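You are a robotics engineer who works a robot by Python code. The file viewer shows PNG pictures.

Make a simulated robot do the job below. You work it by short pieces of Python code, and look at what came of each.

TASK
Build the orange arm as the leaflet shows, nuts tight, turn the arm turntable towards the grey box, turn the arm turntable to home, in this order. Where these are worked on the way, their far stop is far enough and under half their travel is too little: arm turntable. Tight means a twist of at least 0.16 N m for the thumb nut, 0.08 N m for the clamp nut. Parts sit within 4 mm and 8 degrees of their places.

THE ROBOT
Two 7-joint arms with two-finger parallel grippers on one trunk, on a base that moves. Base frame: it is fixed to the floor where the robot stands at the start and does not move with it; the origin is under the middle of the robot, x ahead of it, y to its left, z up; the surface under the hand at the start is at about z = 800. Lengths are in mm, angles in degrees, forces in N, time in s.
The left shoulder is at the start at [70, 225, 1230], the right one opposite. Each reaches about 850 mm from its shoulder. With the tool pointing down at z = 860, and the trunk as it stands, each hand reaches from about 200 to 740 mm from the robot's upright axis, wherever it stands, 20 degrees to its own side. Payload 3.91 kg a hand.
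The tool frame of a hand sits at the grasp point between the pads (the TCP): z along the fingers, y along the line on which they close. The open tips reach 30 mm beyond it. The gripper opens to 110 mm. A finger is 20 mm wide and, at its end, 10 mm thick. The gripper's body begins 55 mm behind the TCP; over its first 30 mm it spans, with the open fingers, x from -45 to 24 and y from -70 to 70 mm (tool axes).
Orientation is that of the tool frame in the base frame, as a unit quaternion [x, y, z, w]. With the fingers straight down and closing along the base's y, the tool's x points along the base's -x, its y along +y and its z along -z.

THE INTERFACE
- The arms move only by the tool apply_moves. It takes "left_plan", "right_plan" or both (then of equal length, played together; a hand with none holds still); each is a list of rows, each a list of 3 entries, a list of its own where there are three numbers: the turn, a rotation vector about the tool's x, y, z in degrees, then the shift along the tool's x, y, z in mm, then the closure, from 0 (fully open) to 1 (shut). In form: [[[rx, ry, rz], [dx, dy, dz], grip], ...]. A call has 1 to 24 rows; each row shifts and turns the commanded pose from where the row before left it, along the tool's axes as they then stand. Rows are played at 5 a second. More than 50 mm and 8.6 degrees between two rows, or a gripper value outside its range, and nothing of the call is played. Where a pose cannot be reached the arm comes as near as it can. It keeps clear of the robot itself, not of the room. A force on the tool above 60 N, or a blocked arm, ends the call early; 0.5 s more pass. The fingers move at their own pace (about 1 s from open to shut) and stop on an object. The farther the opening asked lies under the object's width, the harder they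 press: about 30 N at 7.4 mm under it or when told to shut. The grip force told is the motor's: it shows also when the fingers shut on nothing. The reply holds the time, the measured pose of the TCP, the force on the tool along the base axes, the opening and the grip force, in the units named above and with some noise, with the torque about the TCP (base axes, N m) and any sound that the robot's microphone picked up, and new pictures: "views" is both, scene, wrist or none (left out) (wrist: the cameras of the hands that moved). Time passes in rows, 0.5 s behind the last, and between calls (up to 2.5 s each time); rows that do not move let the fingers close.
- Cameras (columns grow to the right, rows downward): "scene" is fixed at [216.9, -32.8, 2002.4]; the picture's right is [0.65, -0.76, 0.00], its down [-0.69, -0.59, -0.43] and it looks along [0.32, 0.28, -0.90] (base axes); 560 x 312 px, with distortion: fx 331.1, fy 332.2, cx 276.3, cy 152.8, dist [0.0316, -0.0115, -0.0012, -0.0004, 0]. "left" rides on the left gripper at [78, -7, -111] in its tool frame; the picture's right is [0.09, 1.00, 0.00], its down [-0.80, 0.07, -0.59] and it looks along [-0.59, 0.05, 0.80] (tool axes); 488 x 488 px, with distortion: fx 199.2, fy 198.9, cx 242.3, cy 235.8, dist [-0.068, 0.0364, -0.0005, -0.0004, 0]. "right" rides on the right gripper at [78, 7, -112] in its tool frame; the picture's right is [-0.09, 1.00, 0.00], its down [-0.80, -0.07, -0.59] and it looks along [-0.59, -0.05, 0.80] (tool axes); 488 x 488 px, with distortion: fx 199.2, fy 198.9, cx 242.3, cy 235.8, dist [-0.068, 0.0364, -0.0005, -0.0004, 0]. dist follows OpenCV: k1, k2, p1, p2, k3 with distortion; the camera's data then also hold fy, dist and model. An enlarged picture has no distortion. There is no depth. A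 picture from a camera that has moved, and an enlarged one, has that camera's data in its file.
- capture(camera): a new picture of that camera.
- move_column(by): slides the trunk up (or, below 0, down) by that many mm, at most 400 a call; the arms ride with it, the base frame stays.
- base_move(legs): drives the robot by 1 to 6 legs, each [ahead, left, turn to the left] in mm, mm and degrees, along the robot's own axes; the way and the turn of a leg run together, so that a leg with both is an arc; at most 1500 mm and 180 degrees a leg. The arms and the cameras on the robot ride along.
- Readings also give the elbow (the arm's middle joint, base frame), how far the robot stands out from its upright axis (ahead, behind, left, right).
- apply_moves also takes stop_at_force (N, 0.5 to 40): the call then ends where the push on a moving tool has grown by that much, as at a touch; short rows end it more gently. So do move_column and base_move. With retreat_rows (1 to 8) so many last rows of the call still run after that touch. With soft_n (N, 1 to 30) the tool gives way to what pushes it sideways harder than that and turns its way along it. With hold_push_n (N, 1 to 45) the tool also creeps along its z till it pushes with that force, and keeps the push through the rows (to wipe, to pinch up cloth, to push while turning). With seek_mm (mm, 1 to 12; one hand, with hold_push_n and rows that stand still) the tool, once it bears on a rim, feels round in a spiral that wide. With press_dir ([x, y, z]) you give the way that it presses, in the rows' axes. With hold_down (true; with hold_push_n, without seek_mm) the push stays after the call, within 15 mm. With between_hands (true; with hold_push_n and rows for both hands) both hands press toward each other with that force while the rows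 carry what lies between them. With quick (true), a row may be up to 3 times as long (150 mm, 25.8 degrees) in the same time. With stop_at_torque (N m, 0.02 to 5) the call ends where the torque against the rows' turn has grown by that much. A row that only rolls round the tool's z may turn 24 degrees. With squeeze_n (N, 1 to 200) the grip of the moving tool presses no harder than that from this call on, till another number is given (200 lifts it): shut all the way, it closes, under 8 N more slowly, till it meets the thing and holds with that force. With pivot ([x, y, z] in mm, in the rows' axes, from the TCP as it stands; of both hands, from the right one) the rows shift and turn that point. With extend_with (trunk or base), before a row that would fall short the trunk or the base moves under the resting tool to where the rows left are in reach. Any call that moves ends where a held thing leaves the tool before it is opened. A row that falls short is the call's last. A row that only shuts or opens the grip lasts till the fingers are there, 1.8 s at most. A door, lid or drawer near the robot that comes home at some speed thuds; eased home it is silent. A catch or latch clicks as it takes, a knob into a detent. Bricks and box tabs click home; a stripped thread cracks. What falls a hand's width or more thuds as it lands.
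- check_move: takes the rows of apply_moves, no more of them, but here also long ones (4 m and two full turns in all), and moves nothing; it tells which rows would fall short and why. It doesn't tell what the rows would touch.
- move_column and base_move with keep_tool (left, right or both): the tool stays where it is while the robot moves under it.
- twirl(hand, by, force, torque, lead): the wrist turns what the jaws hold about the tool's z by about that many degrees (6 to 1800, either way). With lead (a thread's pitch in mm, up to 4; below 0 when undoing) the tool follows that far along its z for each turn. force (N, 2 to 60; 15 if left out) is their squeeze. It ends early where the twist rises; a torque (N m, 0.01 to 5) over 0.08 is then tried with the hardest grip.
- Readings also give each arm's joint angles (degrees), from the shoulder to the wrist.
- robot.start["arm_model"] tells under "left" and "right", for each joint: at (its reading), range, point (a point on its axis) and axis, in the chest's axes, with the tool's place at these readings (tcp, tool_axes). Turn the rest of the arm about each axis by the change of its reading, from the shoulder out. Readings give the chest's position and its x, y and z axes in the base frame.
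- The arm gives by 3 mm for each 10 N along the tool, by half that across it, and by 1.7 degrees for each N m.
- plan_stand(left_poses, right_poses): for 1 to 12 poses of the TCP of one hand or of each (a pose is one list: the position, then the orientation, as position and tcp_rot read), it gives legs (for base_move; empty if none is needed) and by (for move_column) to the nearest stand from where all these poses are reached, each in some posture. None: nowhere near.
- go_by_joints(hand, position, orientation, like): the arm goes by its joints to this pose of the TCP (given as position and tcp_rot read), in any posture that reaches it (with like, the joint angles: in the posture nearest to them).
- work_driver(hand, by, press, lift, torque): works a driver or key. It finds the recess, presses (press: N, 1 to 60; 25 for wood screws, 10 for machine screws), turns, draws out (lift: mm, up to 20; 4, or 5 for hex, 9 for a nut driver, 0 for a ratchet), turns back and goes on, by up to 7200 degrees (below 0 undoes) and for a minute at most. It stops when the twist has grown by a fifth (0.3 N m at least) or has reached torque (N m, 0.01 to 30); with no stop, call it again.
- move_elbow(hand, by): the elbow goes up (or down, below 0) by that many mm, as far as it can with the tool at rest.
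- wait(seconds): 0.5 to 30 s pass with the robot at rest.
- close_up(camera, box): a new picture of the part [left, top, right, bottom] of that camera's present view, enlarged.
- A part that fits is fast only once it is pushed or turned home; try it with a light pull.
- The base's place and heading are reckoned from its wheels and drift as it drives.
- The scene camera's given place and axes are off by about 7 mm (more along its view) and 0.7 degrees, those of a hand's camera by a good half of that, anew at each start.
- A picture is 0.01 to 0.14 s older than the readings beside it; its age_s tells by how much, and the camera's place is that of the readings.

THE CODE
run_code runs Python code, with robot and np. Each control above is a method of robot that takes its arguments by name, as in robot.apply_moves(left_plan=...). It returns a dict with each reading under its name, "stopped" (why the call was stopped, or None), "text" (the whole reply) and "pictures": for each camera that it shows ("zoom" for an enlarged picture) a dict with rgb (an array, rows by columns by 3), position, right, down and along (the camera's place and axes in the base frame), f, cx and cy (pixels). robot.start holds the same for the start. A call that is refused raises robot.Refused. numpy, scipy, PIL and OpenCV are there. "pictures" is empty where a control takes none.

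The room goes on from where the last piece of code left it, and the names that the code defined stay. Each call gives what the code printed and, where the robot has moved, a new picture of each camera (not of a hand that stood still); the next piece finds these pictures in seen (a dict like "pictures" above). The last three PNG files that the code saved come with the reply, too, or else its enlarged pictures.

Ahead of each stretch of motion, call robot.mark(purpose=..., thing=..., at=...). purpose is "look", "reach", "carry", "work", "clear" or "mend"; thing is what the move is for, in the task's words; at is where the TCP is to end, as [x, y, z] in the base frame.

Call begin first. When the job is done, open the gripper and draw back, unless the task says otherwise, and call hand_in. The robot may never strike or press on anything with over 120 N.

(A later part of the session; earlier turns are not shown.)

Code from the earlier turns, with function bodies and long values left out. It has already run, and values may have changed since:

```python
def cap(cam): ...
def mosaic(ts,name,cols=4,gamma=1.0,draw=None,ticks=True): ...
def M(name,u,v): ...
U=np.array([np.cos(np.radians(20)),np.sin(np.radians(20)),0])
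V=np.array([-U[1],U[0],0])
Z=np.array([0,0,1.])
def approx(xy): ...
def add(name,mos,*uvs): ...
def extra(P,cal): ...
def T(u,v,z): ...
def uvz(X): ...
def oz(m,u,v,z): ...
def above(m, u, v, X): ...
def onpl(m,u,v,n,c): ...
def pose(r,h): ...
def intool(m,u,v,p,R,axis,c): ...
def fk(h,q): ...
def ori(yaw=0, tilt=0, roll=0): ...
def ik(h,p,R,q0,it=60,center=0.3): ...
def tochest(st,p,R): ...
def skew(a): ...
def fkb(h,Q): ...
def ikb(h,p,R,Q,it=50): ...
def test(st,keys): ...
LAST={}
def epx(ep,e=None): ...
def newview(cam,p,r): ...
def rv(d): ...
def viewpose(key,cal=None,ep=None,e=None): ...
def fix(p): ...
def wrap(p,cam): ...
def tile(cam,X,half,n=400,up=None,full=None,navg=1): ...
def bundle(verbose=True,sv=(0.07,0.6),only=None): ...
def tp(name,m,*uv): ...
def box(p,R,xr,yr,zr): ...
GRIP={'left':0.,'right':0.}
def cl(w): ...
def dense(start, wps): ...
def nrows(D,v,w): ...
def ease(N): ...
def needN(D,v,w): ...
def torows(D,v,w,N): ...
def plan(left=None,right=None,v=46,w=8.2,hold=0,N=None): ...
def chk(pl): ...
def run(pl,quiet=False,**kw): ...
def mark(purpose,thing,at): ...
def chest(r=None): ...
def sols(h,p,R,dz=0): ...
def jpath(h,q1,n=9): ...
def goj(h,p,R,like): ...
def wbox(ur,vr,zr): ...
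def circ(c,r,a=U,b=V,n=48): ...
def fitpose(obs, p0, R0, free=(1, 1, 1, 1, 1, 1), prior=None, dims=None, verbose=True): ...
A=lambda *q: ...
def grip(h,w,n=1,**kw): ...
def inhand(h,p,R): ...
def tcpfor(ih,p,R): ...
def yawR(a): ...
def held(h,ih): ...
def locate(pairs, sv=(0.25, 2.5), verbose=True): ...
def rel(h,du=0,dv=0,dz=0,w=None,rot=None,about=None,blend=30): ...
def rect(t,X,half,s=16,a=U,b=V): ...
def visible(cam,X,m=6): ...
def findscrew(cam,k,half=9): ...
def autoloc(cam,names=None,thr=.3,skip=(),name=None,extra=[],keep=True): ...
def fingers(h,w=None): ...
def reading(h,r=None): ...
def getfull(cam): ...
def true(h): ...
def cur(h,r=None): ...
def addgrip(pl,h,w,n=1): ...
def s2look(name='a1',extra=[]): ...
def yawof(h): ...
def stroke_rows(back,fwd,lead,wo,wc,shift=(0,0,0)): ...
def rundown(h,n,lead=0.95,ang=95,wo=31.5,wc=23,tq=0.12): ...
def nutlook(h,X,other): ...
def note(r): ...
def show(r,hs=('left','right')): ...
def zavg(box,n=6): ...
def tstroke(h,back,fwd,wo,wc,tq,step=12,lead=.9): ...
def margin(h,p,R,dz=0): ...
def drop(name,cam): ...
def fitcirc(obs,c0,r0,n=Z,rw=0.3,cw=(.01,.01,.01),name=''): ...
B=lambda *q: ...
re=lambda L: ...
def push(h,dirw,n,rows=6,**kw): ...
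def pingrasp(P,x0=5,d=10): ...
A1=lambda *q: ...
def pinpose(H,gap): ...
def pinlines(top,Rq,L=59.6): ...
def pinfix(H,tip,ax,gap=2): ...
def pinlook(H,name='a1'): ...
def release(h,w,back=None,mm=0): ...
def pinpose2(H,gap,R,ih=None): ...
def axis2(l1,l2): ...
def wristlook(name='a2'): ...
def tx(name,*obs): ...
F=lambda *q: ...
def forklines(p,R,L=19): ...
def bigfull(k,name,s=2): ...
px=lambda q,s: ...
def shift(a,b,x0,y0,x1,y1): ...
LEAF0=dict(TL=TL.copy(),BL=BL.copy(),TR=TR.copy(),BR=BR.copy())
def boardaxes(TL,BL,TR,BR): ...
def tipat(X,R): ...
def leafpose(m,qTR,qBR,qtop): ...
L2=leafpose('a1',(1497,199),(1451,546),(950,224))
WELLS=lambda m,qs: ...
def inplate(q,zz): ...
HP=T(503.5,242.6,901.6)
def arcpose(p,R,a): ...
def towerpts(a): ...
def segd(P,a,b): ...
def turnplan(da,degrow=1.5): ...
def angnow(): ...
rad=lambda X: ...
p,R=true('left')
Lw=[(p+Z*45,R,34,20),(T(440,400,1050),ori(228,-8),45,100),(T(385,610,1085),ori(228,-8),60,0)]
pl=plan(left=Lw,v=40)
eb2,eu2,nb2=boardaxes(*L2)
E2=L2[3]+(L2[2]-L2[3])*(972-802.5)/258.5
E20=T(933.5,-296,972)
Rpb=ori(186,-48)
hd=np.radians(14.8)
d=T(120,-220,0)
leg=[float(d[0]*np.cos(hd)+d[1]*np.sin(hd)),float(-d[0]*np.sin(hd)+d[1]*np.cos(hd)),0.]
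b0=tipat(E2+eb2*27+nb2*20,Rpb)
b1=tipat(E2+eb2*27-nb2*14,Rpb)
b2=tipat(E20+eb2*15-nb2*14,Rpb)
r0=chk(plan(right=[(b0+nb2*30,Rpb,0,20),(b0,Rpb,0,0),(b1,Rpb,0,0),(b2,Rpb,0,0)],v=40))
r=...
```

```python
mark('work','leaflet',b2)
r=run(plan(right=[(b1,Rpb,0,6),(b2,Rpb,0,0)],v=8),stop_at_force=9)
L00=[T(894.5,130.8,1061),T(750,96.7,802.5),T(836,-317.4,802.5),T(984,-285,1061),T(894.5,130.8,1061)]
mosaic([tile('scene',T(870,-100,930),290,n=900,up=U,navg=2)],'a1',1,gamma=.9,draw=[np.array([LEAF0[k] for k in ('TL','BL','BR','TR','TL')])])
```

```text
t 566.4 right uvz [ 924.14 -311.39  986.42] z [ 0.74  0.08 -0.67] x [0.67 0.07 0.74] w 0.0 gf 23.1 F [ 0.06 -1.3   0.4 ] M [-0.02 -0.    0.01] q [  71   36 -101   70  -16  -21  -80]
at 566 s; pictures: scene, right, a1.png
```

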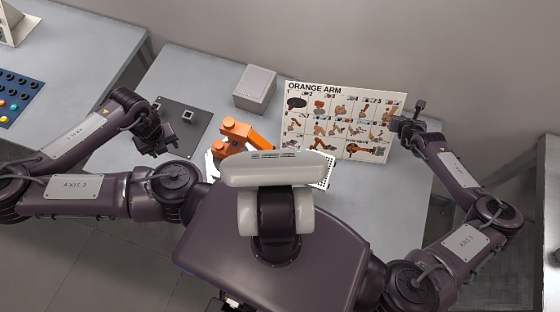

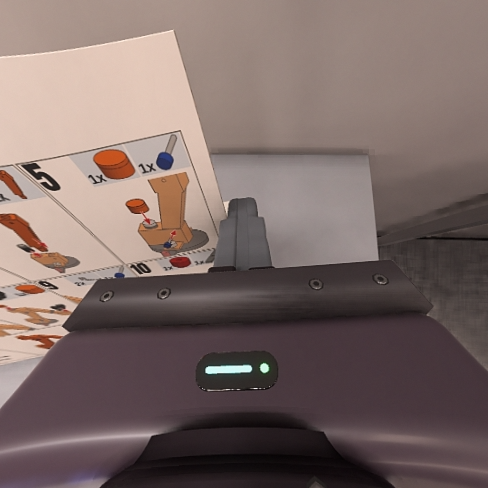

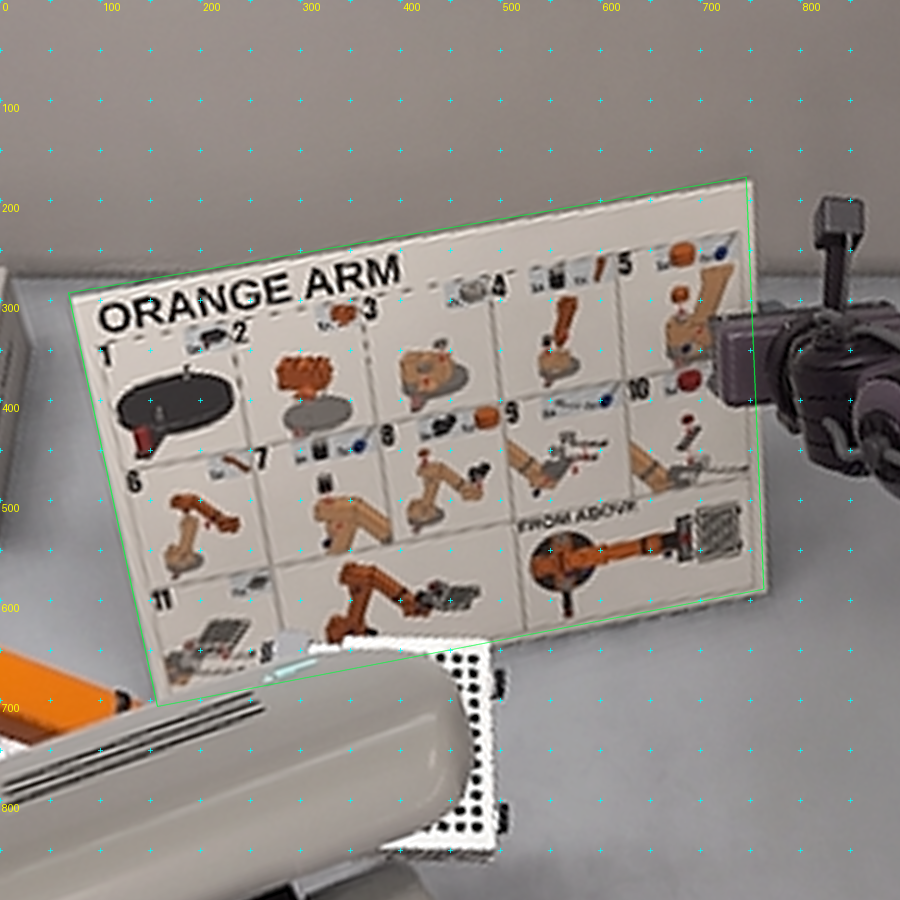

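```python
p,R=true('right'); fin=T(640,-310,1120)
Rw=[(p+eb2*12+nb2*20,R,0,12),(p+eb2*15+nb2*80,R,20,40),(fin,ori(190,-25),110,0)]
pl=plan(right=Rw,v=36); n=len(pl['right_plan'])
pl['left_plan']=[[[0,0,0],[0,0,0],float(g)] for g in np.linspace(GRIP['left'],0,n)]
r=chk(pl)
if 'would fall short' not in r['text']:
    mark('clear','leaflet',fin)
    r=run(pl)
    mosaic([tile('right',T(632,-70,1010),85,n=800,up=U),tile('right',T(615,130,980),150,n=800,up=Z)],'a1',2,gamma=.85)
    mosaic([tile('left',T(590,243,880),110,n=800,up=U),tile('scene',T(625,215,1050),120,n=800,up=Z,navg=2)],'a2',2,gamma=.85)
```

```text
11 rows: every row is in reach
t 569.6 right uvz [ 639.96 -309.2  1120.96] z [ 0.42  0.07 -0.91] x [0.89 0.16 0.42] w 109.7 gf 0.0 F [-0.65 -0.61  0.5 ] M [ 0.04 -0.01 -0.01] q [ 88  70 -91 132 -70 -21 -46]
t 569.6 left uvz [ 505.77  387.22 1082.68] z [ 0.09  0.1  -0.99] x [0.66 0.74 0.13] w 110.3 gf 0.0 F [-0.6   0.11  0.  ] M [-0.02  0.01  0.03] q [ 75 122 -90 133 -73  -9 -26]
at 570 s; pictures: scene, right, left, a1.png, a2.png
```

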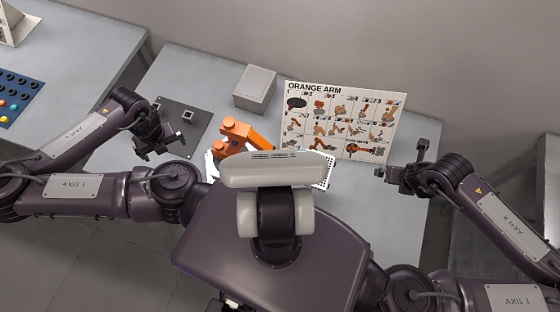

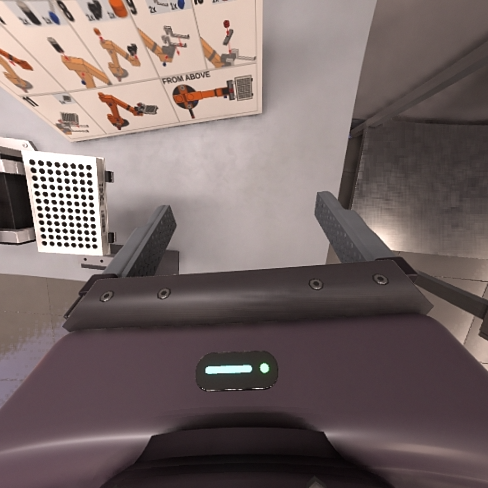

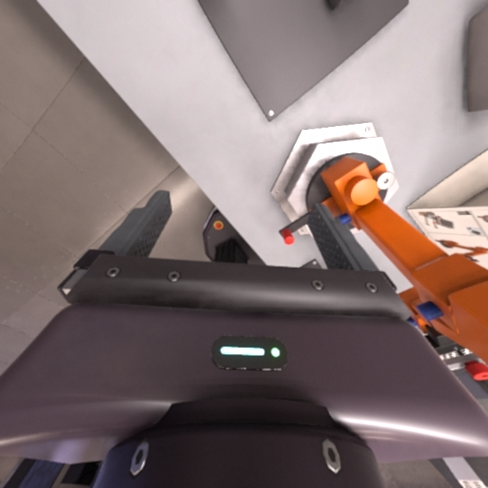

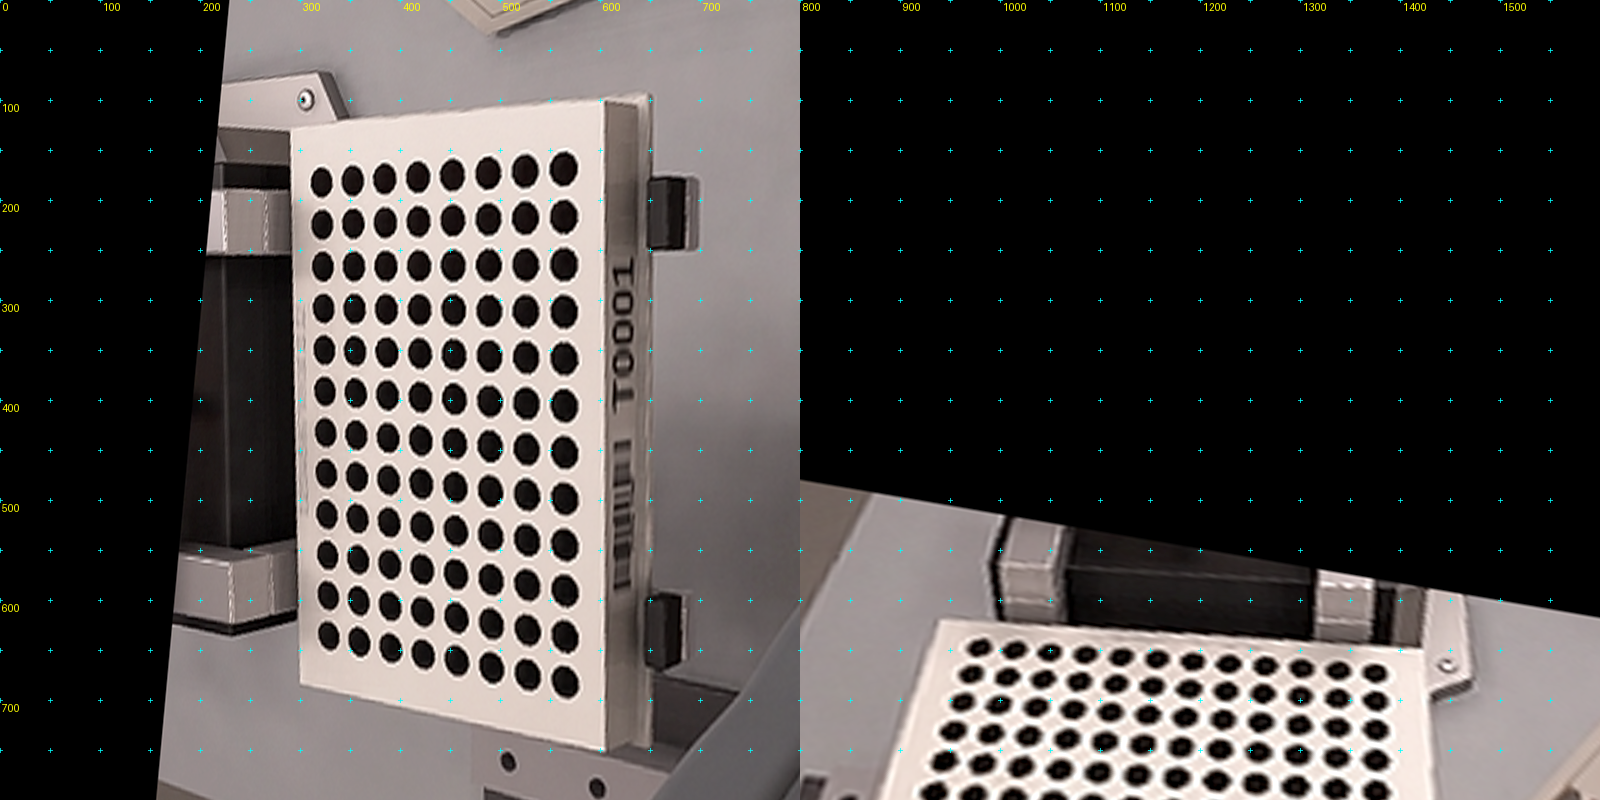

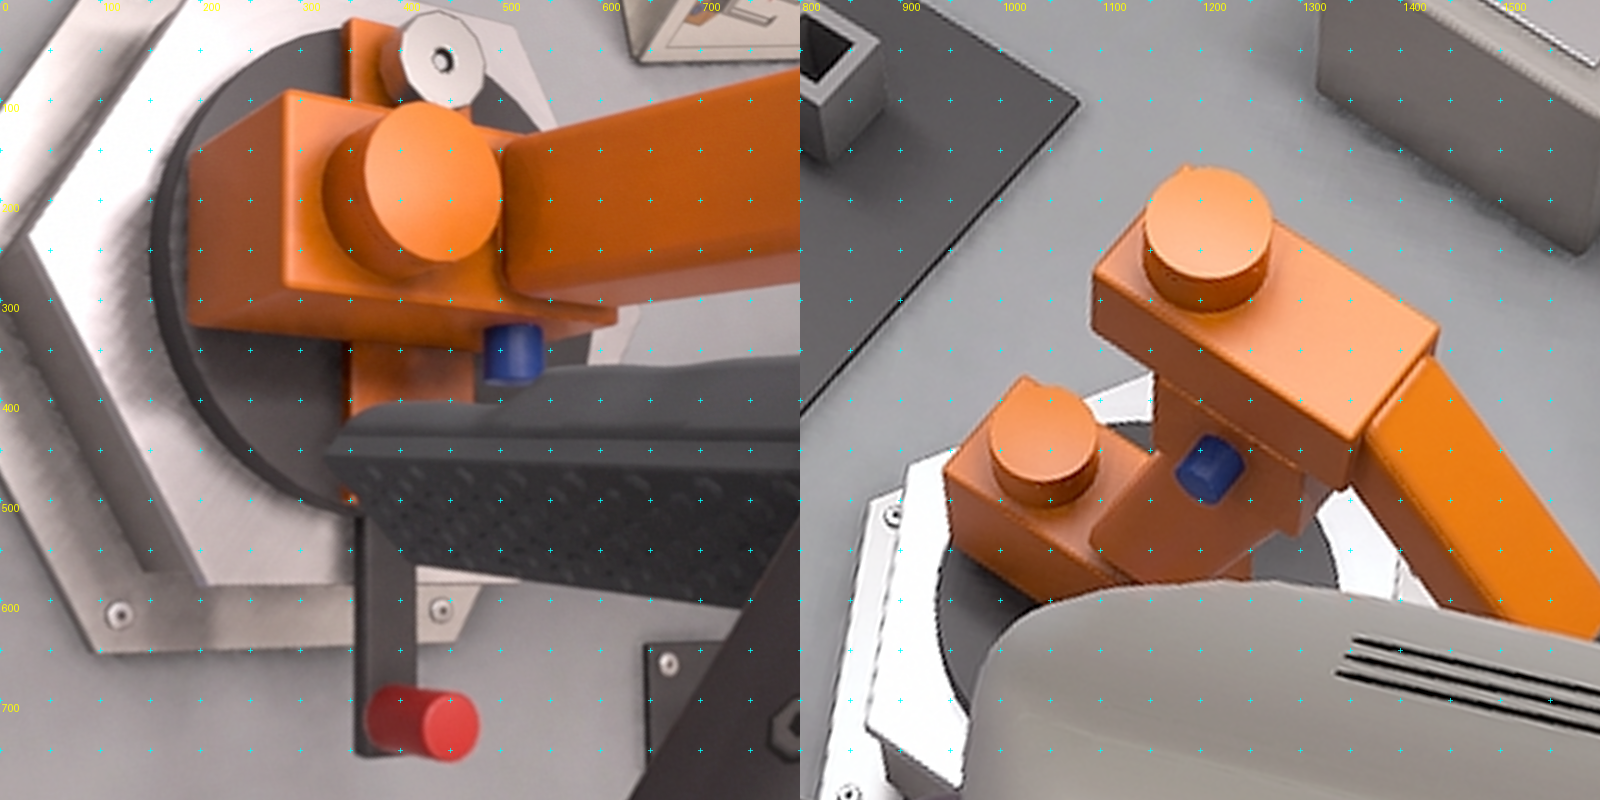

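Request:
hand_in()

```text
Handed in.
```

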